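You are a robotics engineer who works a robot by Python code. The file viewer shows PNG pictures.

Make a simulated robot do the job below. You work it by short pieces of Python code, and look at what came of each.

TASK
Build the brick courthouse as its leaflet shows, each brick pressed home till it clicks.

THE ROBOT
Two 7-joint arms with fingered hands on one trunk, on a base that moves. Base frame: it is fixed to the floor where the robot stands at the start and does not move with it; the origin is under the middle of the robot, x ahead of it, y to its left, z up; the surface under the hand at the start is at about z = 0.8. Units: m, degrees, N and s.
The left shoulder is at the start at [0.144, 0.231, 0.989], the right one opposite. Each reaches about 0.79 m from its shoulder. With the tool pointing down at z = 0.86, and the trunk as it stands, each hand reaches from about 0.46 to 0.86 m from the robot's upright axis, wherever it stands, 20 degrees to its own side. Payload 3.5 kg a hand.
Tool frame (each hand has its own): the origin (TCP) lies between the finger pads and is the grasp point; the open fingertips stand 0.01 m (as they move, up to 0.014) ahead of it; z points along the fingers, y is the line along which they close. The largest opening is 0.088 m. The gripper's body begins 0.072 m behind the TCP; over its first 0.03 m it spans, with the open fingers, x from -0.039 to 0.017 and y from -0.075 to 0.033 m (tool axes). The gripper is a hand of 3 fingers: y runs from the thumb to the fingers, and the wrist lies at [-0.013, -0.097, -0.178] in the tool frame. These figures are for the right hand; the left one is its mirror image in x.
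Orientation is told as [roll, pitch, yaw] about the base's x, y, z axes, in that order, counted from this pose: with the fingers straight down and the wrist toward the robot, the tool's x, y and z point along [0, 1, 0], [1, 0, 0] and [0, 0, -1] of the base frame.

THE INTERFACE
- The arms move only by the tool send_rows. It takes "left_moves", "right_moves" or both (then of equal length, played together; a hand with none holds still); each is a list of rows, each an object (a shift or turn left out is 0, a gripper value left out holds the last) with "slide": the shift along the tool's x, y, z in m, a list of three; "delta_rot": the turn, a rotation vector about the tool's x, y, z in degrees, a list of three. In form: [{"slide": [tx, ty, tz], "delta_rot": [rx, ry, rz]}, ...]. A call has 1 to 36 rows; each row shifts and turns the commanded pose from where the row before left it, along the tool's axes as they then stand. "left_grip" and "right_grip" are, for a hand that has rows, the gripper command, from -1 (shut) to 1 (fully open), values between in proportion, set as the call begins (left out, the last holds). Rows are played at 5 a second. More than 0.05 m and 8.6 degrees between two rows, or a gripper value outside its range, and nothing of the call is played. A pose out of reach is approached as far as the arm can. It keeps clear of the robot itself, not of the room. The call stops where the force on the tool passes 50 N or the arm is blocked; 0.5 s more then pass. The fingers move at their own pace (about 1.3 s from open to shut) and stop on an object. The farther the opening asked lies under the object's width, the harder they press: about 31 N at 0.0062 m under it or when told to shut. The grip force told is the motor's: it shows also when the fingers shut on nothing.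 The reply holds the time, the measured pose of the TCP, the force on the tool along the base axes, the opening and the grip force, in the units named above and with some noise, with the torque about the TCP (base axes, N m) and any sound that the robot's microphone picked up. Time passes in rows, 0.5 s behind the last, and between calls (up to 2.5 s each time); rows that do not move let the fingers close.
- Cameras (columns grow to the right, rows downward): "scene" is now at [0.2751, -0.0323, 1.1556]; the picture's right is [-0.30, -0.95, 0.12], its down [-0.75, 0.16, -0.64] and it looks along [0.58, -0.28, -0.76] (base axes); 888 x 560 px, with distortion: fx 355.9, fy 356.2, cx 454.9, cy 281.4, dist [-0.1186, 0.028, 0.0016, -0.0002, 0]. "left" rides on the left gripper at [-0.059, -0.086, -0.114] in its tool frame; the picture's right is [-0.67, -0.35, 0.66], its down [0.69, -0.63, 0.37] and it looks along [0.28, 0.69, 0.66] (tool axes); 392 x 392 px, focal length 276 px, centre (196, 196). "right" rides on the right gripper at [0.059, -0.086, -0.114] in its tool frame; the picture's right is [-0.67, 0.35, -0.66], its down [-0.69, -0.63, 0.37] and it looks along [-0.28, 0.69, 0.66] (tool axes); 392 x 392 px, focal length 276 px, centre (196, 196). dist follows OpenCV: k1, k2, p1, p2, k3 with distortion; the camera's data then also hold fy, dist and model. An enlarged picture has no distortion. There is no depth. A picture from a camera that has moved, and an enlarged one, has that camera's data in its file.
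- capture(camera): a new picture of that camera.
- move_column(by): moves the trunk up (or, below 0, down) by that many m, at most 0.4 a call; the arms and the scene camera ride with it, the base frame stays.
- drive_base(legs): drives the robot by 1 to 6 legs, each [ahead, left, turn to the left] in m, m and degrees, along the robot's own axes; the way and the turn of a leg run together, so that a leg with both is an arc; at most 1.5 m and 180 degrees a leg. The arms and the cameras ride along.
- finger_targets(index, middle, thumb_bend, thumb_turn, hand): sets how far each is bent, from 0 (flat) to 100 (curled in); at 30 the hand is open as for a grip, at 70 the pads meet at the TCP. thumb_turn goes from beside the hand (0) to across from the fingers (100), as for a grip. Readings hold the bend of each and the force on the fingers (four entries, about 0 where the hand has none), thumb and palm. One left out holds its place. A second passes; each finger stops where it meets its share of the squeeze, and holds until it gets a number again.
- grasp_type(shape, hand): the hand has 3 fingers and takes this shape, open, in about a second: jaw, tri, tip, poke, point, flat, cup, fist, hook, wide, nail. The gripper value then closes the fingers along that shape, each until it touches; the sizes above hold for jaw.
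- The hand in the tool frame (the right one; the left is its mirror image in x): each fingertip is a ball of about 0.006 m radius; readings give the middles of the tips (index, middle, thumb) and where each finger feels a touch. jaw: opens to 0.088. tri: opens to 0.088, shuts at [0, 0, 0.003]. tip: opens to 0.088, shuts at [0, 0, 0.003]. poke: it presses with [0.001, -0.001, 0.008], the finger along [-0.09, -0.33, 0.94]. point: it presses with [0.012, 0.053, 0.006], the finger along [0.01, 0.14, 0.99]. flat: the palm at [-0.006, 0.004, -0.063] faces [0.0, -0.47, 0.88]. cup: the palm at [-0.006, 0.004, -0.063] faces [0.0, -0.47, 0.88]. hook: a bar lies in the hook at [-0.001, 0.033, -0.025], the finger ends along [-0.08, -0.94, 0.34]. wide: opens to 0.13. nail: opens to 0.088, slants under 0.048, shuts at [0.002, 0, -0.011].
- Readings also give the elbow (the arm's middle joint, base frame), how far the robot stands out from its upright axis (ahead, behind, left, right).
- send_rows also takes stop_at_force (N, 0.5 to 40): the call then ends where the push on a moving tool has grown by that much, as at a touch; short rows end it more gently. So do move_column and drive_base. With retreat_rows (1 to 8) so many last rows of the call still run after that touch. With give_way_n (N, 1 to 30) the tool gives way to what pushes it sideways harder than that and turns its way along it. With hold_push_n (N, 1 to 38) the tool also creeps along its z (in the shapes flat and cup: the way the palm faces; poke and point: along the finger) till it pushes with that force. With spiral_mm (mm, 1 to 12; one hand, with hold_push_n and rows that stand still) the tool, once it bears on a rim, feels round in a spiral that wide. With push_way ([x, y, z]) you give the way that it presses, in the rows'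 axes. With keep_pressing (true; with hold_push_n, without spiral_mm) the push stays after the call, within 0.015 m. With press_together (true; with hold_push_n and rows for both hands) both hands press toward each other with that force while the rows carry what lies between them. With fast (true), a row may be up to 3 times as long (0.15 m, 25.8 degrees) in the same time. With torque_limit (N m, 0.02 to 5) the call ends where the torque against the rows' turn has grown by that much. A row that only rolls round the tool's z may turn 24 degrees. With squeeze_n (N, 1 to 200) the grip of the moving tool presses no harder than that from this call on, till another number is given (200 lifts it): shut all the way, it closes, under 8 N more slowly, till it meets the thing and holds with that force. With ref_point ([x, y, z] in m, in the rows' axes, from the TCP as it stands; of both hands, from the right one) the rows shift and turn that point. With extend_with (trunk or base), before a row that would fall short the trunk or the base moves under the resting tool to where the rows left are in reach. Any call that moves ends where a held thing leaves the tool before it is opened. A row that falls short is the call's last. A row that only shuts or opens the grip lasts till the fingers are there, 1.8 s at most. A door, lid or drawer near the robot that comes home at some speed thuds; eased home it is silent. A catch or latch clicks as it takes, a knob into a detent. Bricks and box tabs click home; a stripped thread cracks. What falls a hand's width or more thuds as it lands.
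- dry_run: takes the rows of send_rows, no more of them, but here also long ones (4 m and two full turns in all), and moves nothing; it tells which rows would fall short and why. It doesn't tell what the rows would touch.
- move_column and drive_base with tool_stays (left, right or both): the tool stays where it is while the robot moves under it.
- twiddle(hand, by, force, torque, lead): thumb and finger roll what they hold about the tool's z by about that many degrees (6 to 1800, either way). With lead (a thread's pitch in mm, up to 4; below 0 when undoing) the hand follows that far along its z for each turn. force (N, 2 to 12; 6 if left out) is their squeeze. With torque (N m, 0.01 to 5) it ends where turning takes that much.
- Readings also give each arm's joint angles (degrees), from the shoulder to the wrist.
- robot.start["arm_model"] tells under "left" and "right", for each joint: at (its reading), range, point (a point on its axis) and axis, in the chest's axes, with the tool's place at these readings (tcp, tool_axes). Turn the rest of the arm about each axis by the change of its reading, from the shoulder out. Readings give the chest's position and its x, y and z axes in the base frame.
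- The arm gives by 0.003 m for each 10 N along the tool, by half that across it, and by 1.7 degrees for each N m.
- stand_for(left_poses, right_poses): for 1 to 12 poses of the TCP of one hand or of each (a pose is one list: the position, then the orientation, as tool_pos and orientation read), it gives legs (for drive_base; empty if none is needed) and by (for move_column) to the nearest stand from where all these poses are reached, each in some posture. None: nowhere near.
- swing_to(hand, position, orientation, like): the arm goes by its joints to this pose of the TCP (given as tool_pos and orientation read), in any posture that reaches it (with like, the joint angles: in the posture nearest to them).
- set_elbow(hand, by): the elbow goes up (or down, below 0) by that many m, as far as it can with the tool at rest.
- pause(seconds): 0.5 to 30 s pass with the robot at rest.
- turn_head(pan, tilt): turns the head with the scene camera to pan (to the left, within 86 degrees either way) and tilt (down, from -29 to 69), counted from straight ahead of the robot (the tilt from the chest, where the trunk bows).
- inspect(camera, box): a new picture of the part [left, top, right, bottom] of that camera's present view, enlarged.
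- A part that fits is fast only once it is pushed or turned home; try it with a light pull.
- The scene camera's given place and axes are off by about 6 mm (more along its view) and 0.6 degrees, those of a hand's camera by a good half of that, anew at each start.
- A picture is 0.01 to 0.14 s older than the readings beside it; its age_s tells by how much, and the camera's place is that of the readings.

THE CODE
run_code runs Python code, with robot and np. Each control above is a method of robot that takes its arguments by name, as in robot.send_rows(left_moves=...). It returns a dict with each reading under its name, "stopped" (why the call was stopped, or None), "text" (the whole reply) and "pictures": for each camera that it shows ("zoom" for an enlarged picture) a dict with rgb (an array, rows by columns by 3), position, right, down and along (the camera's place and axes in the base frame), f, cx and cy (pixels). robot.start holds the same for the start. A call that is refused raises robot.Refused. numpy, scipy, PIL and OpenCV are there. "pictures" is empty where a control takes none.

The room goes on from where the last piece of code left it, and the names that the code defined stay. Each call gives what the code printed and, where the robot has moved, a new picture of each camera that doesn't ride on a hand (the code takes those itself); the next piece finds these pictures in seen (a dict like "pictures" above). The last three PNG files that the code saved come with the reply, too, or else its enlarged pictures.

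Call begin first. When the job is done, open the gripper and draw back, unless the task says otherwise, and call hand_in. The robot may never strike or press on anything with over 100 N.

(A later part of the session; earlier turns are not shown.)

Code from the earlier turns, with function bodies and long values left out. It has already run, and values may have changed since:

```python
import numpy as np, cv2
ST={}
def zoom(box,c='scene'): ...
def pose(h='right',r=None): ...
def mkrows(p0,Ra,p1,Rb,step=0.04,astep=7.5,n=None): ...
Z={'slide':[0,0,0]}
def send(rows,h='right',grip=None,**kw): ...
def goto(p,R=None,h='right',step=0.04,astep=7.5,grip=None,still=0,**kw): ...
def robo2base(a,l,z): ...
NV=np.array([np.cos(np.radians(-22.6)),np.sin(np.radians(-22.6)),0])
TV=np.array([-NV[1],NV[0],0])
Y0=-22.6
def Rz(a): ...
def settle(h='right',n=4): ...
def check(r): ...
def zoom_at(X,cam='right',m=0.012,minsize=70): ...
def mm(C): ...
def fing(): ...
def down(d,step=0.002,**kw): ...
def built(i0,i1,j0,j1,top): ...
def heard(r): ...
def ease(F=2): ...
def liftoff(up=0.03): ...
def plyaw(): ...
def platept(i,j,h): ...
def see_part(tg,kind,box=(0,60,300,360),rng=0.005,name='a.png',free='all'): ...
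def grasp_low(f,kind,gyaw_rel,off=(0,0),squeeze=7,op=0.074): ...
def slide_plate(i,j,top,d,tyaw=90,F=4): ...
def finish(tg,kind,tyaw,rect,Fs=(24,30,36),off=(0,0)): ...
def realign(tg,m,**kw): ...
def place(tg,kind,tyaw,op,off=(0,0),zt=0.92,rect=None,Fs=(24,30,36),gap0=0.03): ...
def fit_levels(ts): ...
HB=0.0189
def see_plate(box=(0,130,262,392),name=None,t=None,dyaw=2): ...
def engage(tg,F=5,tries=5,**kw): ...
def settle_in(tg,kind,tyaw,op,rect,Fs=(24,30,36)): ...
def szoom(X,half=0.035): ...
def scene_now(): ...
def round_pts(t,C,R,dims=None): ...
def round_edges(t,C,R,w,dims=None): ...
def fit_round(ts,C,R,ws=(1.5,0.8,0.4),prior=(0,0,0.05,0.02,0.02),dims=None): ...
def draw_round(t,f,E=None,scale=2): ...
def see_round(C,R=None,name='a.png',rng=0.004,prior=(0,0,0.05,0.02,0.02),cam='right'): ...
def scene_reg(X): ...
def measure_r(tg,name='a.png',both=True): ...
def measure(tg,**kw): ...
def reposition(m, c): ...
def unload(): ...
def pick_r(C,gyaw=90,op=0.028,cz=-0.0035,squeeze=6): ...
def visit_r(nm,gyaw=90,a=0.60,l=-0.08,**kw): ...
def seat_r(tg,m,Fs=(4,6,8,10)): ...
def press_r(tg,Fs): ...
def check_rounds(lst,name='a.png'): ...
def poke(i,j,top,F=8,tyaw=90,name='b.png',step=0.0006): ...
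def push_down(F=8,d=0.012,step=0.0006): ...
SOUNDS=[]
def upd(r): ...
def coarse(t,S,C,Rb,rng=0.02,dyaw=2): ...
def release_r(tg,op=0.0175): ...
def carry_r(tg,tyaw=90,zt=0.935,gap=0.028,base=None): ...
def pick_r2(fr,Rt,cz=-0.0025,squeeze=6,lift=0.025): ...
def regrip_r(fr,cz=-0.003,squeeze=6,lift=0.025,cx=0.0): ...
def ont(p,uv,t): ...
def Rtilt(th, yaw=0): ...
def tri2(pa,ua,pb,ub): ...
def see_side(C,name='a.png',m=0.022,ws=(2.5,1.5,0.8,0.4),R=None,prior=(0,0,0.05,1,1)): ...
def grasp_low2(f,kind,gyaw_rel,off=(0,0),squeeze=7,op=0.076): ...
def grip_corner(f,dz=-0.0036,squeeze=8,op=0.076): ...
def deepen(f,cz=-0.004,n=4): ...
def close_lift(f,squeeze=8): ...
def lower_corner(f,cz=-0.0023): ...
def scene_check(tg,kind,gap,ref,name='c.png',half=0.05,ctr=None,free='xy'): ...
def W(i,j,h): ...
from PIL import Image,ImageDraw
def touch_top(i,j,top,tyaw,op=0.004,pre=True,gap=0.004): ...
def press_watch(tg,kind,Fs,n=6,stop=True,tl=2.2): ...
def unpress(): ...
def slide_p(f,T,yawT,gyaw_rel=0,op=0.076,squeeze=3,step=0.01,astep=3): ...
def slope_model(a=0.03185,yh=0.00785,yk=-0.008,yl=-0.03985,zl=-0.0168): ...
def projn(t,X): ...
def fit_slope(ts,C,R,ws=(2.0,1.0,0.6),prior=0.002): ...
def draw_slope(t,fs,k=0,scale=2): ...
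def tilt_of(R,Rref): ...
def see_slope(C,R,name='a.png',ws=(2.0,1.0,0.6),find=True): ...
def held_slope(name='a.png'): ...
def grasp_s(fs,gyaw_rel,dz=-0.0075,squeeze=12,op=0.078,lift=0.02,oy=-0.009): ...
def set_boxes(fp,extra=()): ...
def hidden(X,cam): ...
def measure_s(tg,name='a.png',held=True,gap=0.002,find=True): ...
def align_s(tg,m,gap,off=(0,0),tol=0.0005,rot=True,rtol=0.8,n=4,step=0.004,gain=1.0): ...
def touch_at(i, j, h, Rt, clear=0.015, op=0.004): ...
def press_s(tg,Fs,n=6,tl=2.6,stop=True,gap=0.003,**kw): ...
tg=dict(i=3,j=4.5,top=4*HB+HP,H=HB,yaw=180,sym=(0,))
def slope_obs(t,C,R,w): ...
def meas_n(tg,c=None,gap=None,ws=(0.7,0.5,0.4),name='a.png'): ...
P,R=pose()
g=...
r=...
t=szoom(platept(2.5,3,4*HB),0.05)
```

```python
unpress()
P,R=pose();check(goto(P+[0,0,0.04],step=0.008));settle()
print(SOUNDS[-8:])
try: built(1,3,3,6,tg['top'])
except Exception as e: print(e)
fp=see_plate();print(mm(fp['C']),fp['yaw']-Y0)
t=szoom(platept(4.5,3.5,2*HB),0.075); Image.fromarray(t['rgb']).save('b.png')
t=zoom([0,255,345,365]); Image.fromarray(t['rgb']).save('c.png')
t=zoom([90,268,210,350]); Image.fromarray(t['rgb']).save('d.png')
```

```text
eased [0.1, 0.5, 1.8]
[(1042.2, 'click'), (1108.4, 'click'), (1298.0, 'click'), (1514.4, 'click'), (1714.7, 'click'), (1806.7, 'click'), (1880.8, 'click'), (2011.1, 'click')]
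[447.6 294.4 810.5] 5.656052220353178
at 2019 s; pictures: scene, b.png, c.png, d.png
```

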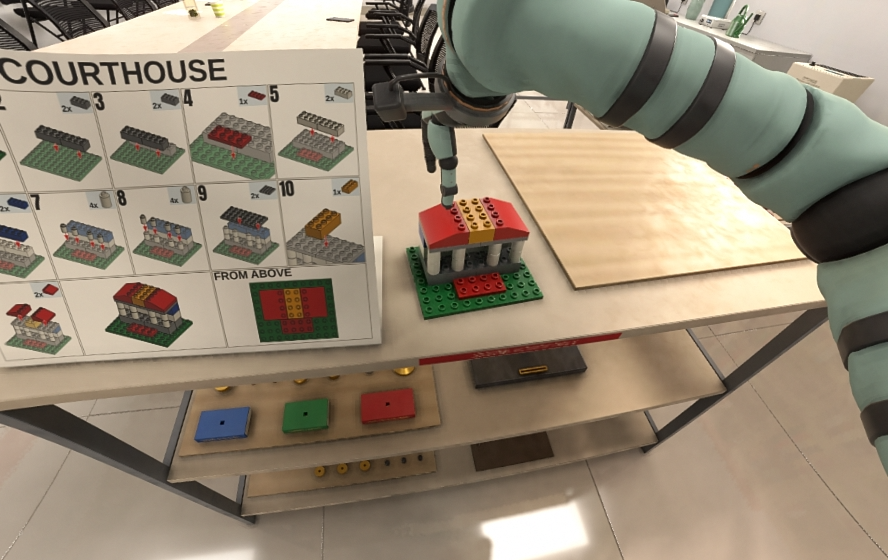

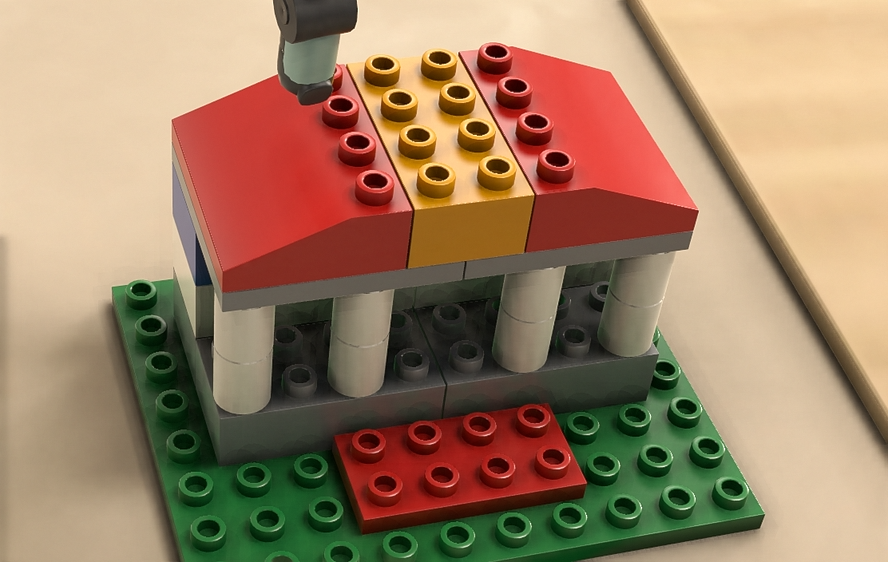

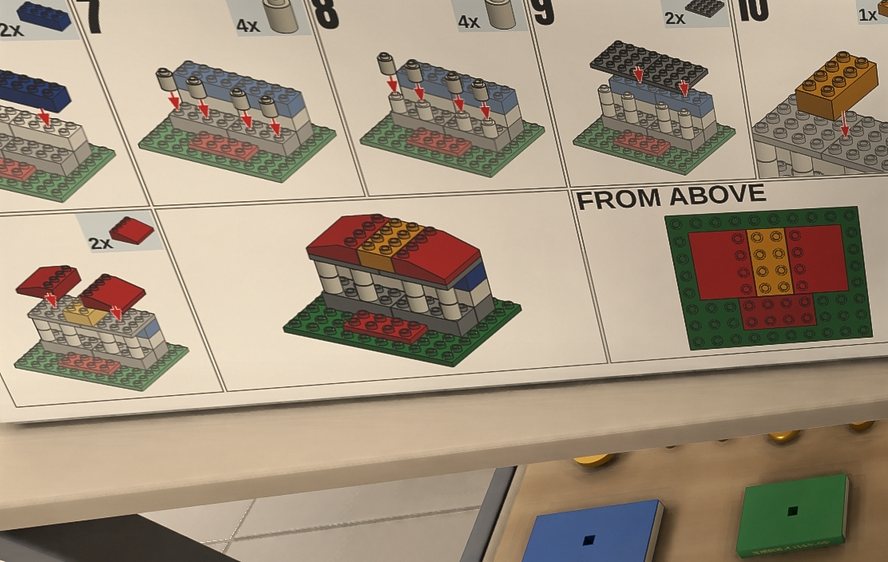

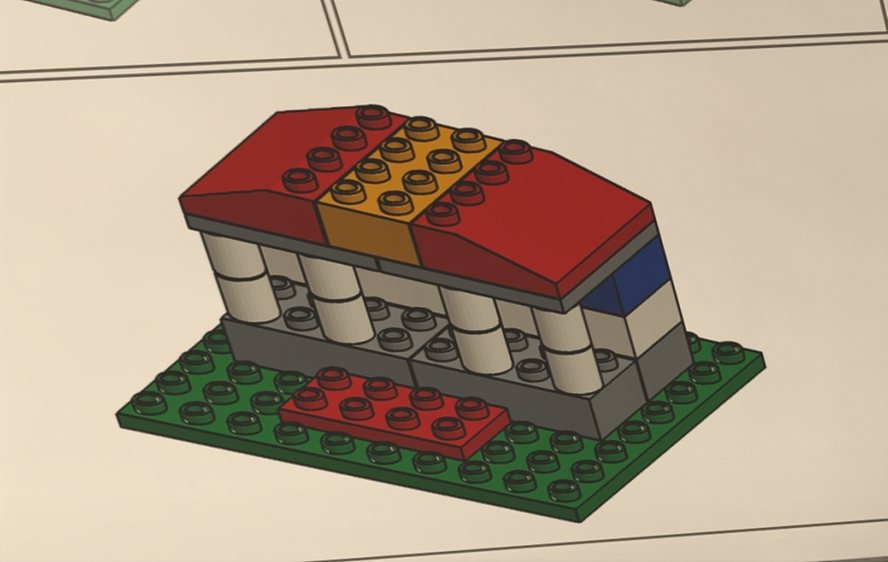

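```python
print(len(SOUNDS),SOUNDS)
t=zoom_at(np.array([platept(i,j,h) for i in (0.5,3) for j in (2.5,6.5) for h in (0,0.08)]),'right',m=0.004);Image.fromarray(t['rgb']).save('a.png')
P,R=pose();check(goto([P[0],P[1],0.98],step=0.01))
r=robot.grasp_type(shape='tri',hand='right');upd(r)
r=send([Z]*3,grip=1)
P,R=pose();check(goto(P-TV*0.16 if TV.shape==(3,) else P-np.r_[TV,0]*0.16,step=0.02));settle()
print(mm(pose()[0]))
t=zoom_at(np.array([platept(i,j,h) for i in (0,9) for j in (0,7) for h in (0,0.08)]),'right',m=0.004) if False else None
c=robot.capture(camera='right');Image.fromarray(c['pictures']['right']['rgb']).save('b.png')
t=szoom(platept(4.5,3.5,2*HB),0.075); Image.fromarray(t['rgb']).save('c.png')
```

```text
10 [(950.2, 'click'), (995.0, 'click'), (1042.2, 'click'), (1108.4, 'click'), (1298.0, 'click'), (1514.4, 'click'), (1714.7, 'click'), (1806.7, 'click'), (1880.8, 'click'), (2011.1, 'click')]
[464.8 181.8 980.4]
at 2028 s; pictures: scene, a.png, b.png, c.png
```

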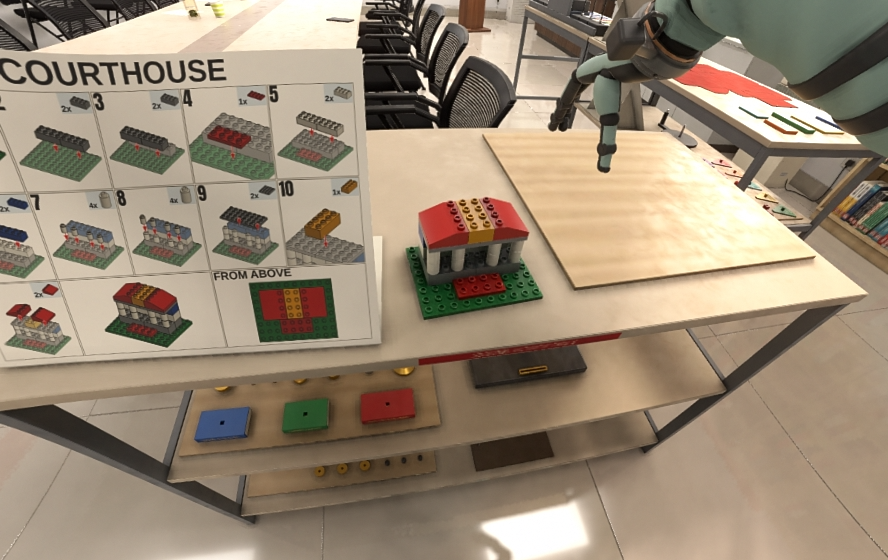

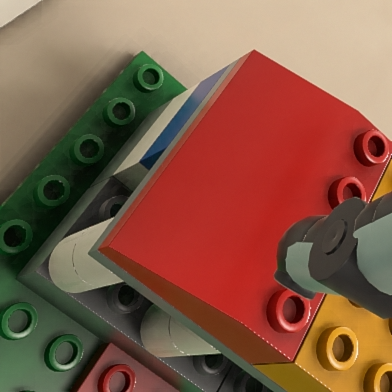

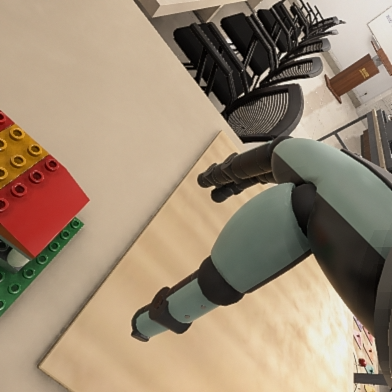

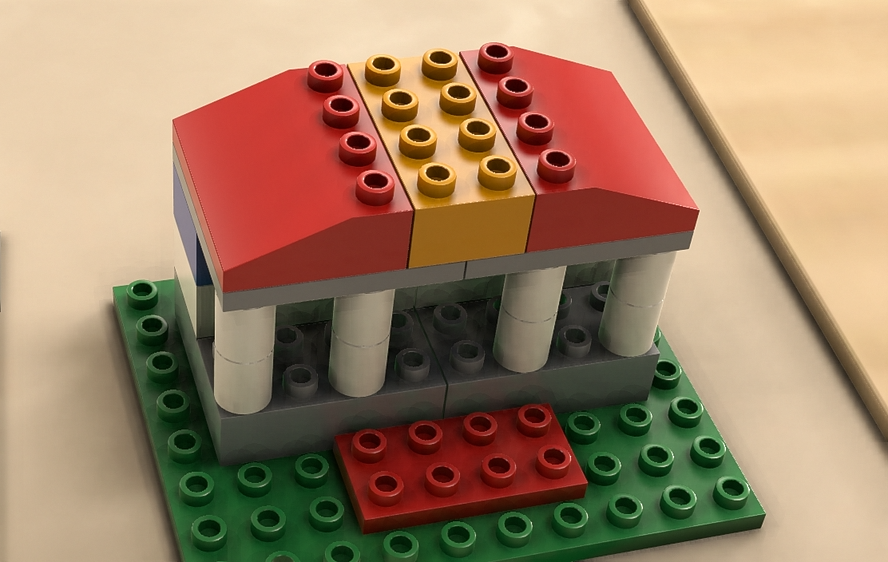

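```python
P,R=pose()
R1=Rz(95)@R
P1=platept(4.5,4.5,0.0); P1=P1+np.r_[TV[:2],0]*(-0.17)+np.r_[NV[:2],0]*0.06; P1[2]=0.87
Pm=np.array([P1[0],P1[1],0.98])
rows=mkrows(P,R,Pm,R1,0.02,6)+mkrows(Pm,R1,P1,R1,0.015,6)
d=robot.dry_run(right_moves=rows);print(len(rows),d['text'][:300])
if 'every row' in d['text']:
    r=send(rows);print(r['stopped']);settle()
    c=robot.capture(camera='right');Image.fromarray(c['pictures']['right']['rgb']).save('b.png')
    t=zoom_at(np.array([platept(i,j,h) for i in (6,9) for j in (2,7) for h in (0,0.08)]),'right',m=0.004);Image.fromarray(t['rgb']).resize((784,784),Image.LANCZOS).save('a.png')
```

```text
24 right hand would fall short: row 14, 15, 16 (row 14: the arm is stretched; short by 0.005 m and 5.0 degrees; the last pose is in reach with the trunk moved by -0.05 m; with extend_with the robot looks for a place from which the rows are in reach)
right fingertips at the last pose, as now bent (base
at 2030 s; pictures: scene
```

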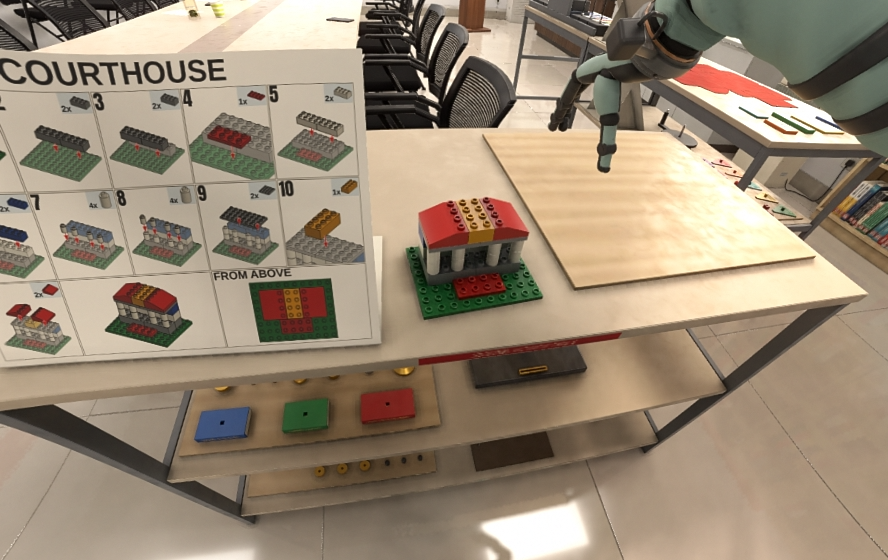

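```python
P,R=pose()
R1=Rz(70)@R
P1=platept(4.5,4.5,0.0); P1=P1+np.r_[TV[:2],0]*(-0.165)+np.r_[NV[:2],0]*0.0; P1[2]=0.88
Pm=np.array([P1[0],P1[1],0.97])
rows=mkrows(P,R,Pm,R1,0.02,6)+mkrows(Pm,R1,P1,R1,0.015,6)
d=robot.dry_run(right_moves=rows);print(len(rows),d['text'][:300])
if 'every row' in d['text']:
    r=send(rows);print(r['stopped']);settle()
    c=robot.capture(camera='right');Image.fromarray(c['pictures']['right']['rgb']).save('b.png')
    t=zoom_at(np.array([platept(i,j,h) for i in (6,9) for j in (2,7) for h in (0,0.08)]),'right',m=0.004);Image.fromarray(t['rgb']).resize((784,784),Image.LANCZOS).save('a.png')
```

```text
18 every row is in reach
right fingertips at the last pose, as now bent (base frame): [[0.503, -0.013, 0.878], [0.516, -0.022, 0.877], [0.449, -0.098, 0.878]]
None
at 2040 s; pictures: scene, b.png, a.png
```

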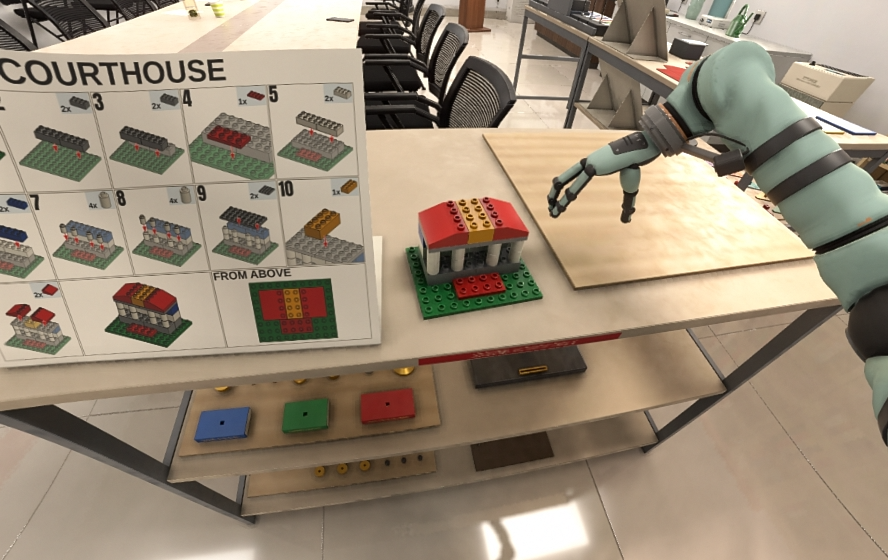

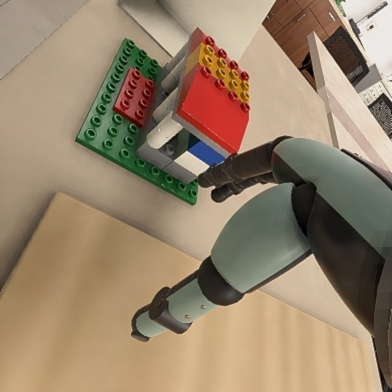

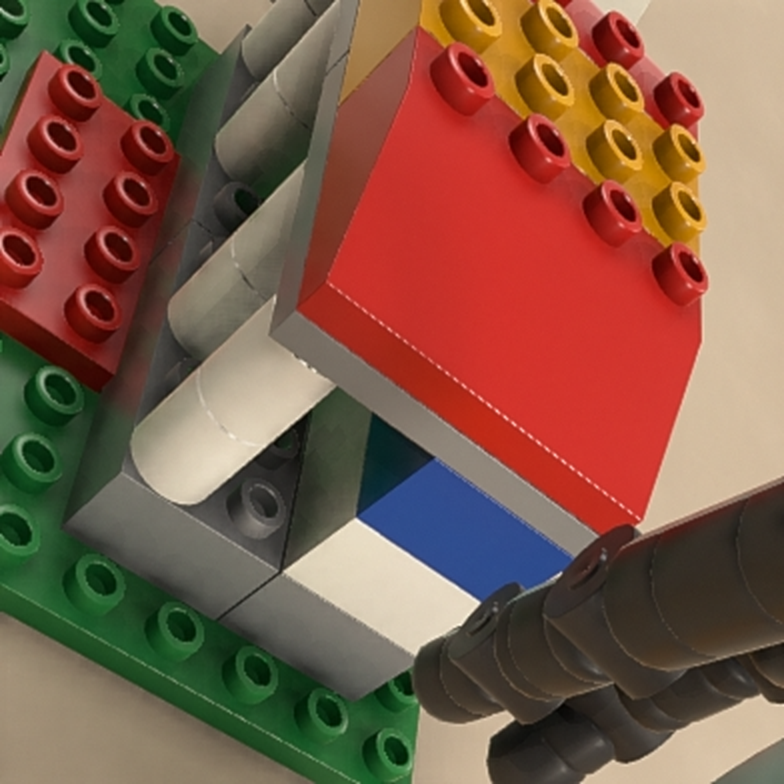

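```python
P,R=pose();check(goto([P[0],P[1],0.97],step=0.015))
P,R=pose();Pt=robo2base(0.50,-0.28,0.97) 
rows=mkrows(P,R,Pt,Rz(-50)@R,0.02,6)
d=robot.dry_run(right_moves=rows);print(d['text'][:200])
if 'every row' in d['text']: r=send(rows,grip=1);print(r['stopped'])
r=robot.drive_base(legs=[[-0.12,0,0]]);upd(r);print(r['stopped'])
r=robot.pause(seconds=2);upd(r)
print(mm(pose()[0]),mm(np.array(ST['left_tool_pos'])),ST['right_opening'],ST['left_opening'],SOUNDS[-2:])
t=szoom(platept(4.5,3.5,2*HB),0.08); Image.fromarray(t['rgb']).save('c.png')
```

```text
every row is in reach
right fingertips at the last pose, as now bent (base frame): [[0.407, 0.014, 0.969], [0.407, -0.002, 0.968], [0.307, 0.001, 0.969]]
None
None
[208.1 143.2 970.5] [  39.1  816.8 1123.5] 0.0807 0.0877 [(1880.8, 'click'), (2011.1, 'click')]
at 2052 s; pictures: scene, c.png
```

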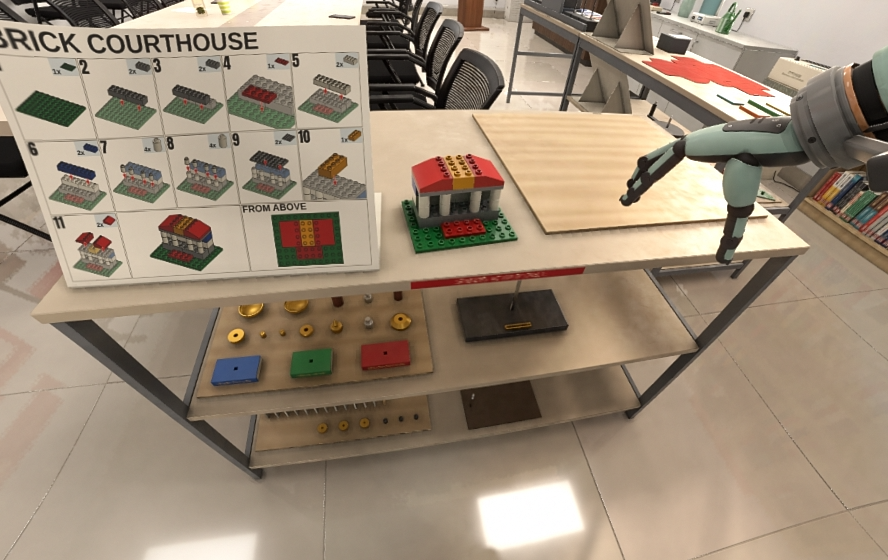

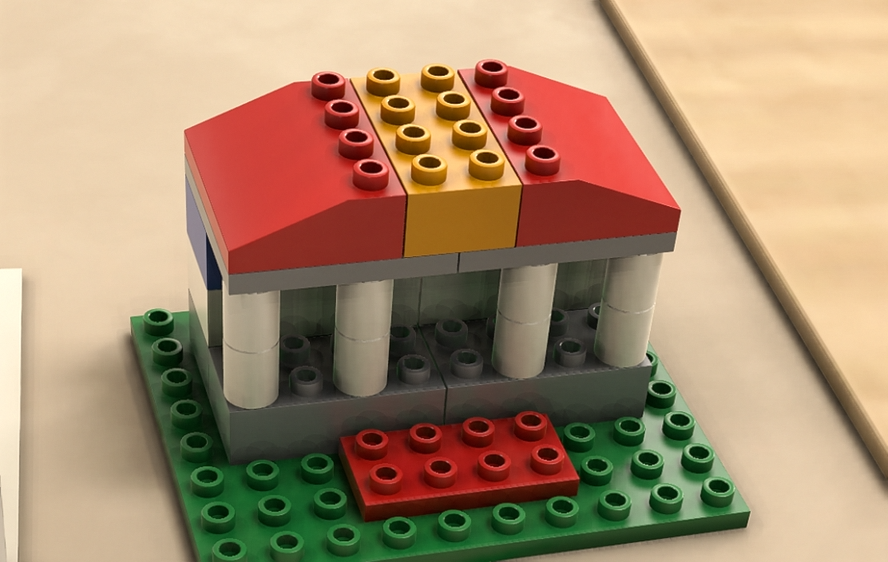

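Request:
hand_in()

```text
Handed in.
```

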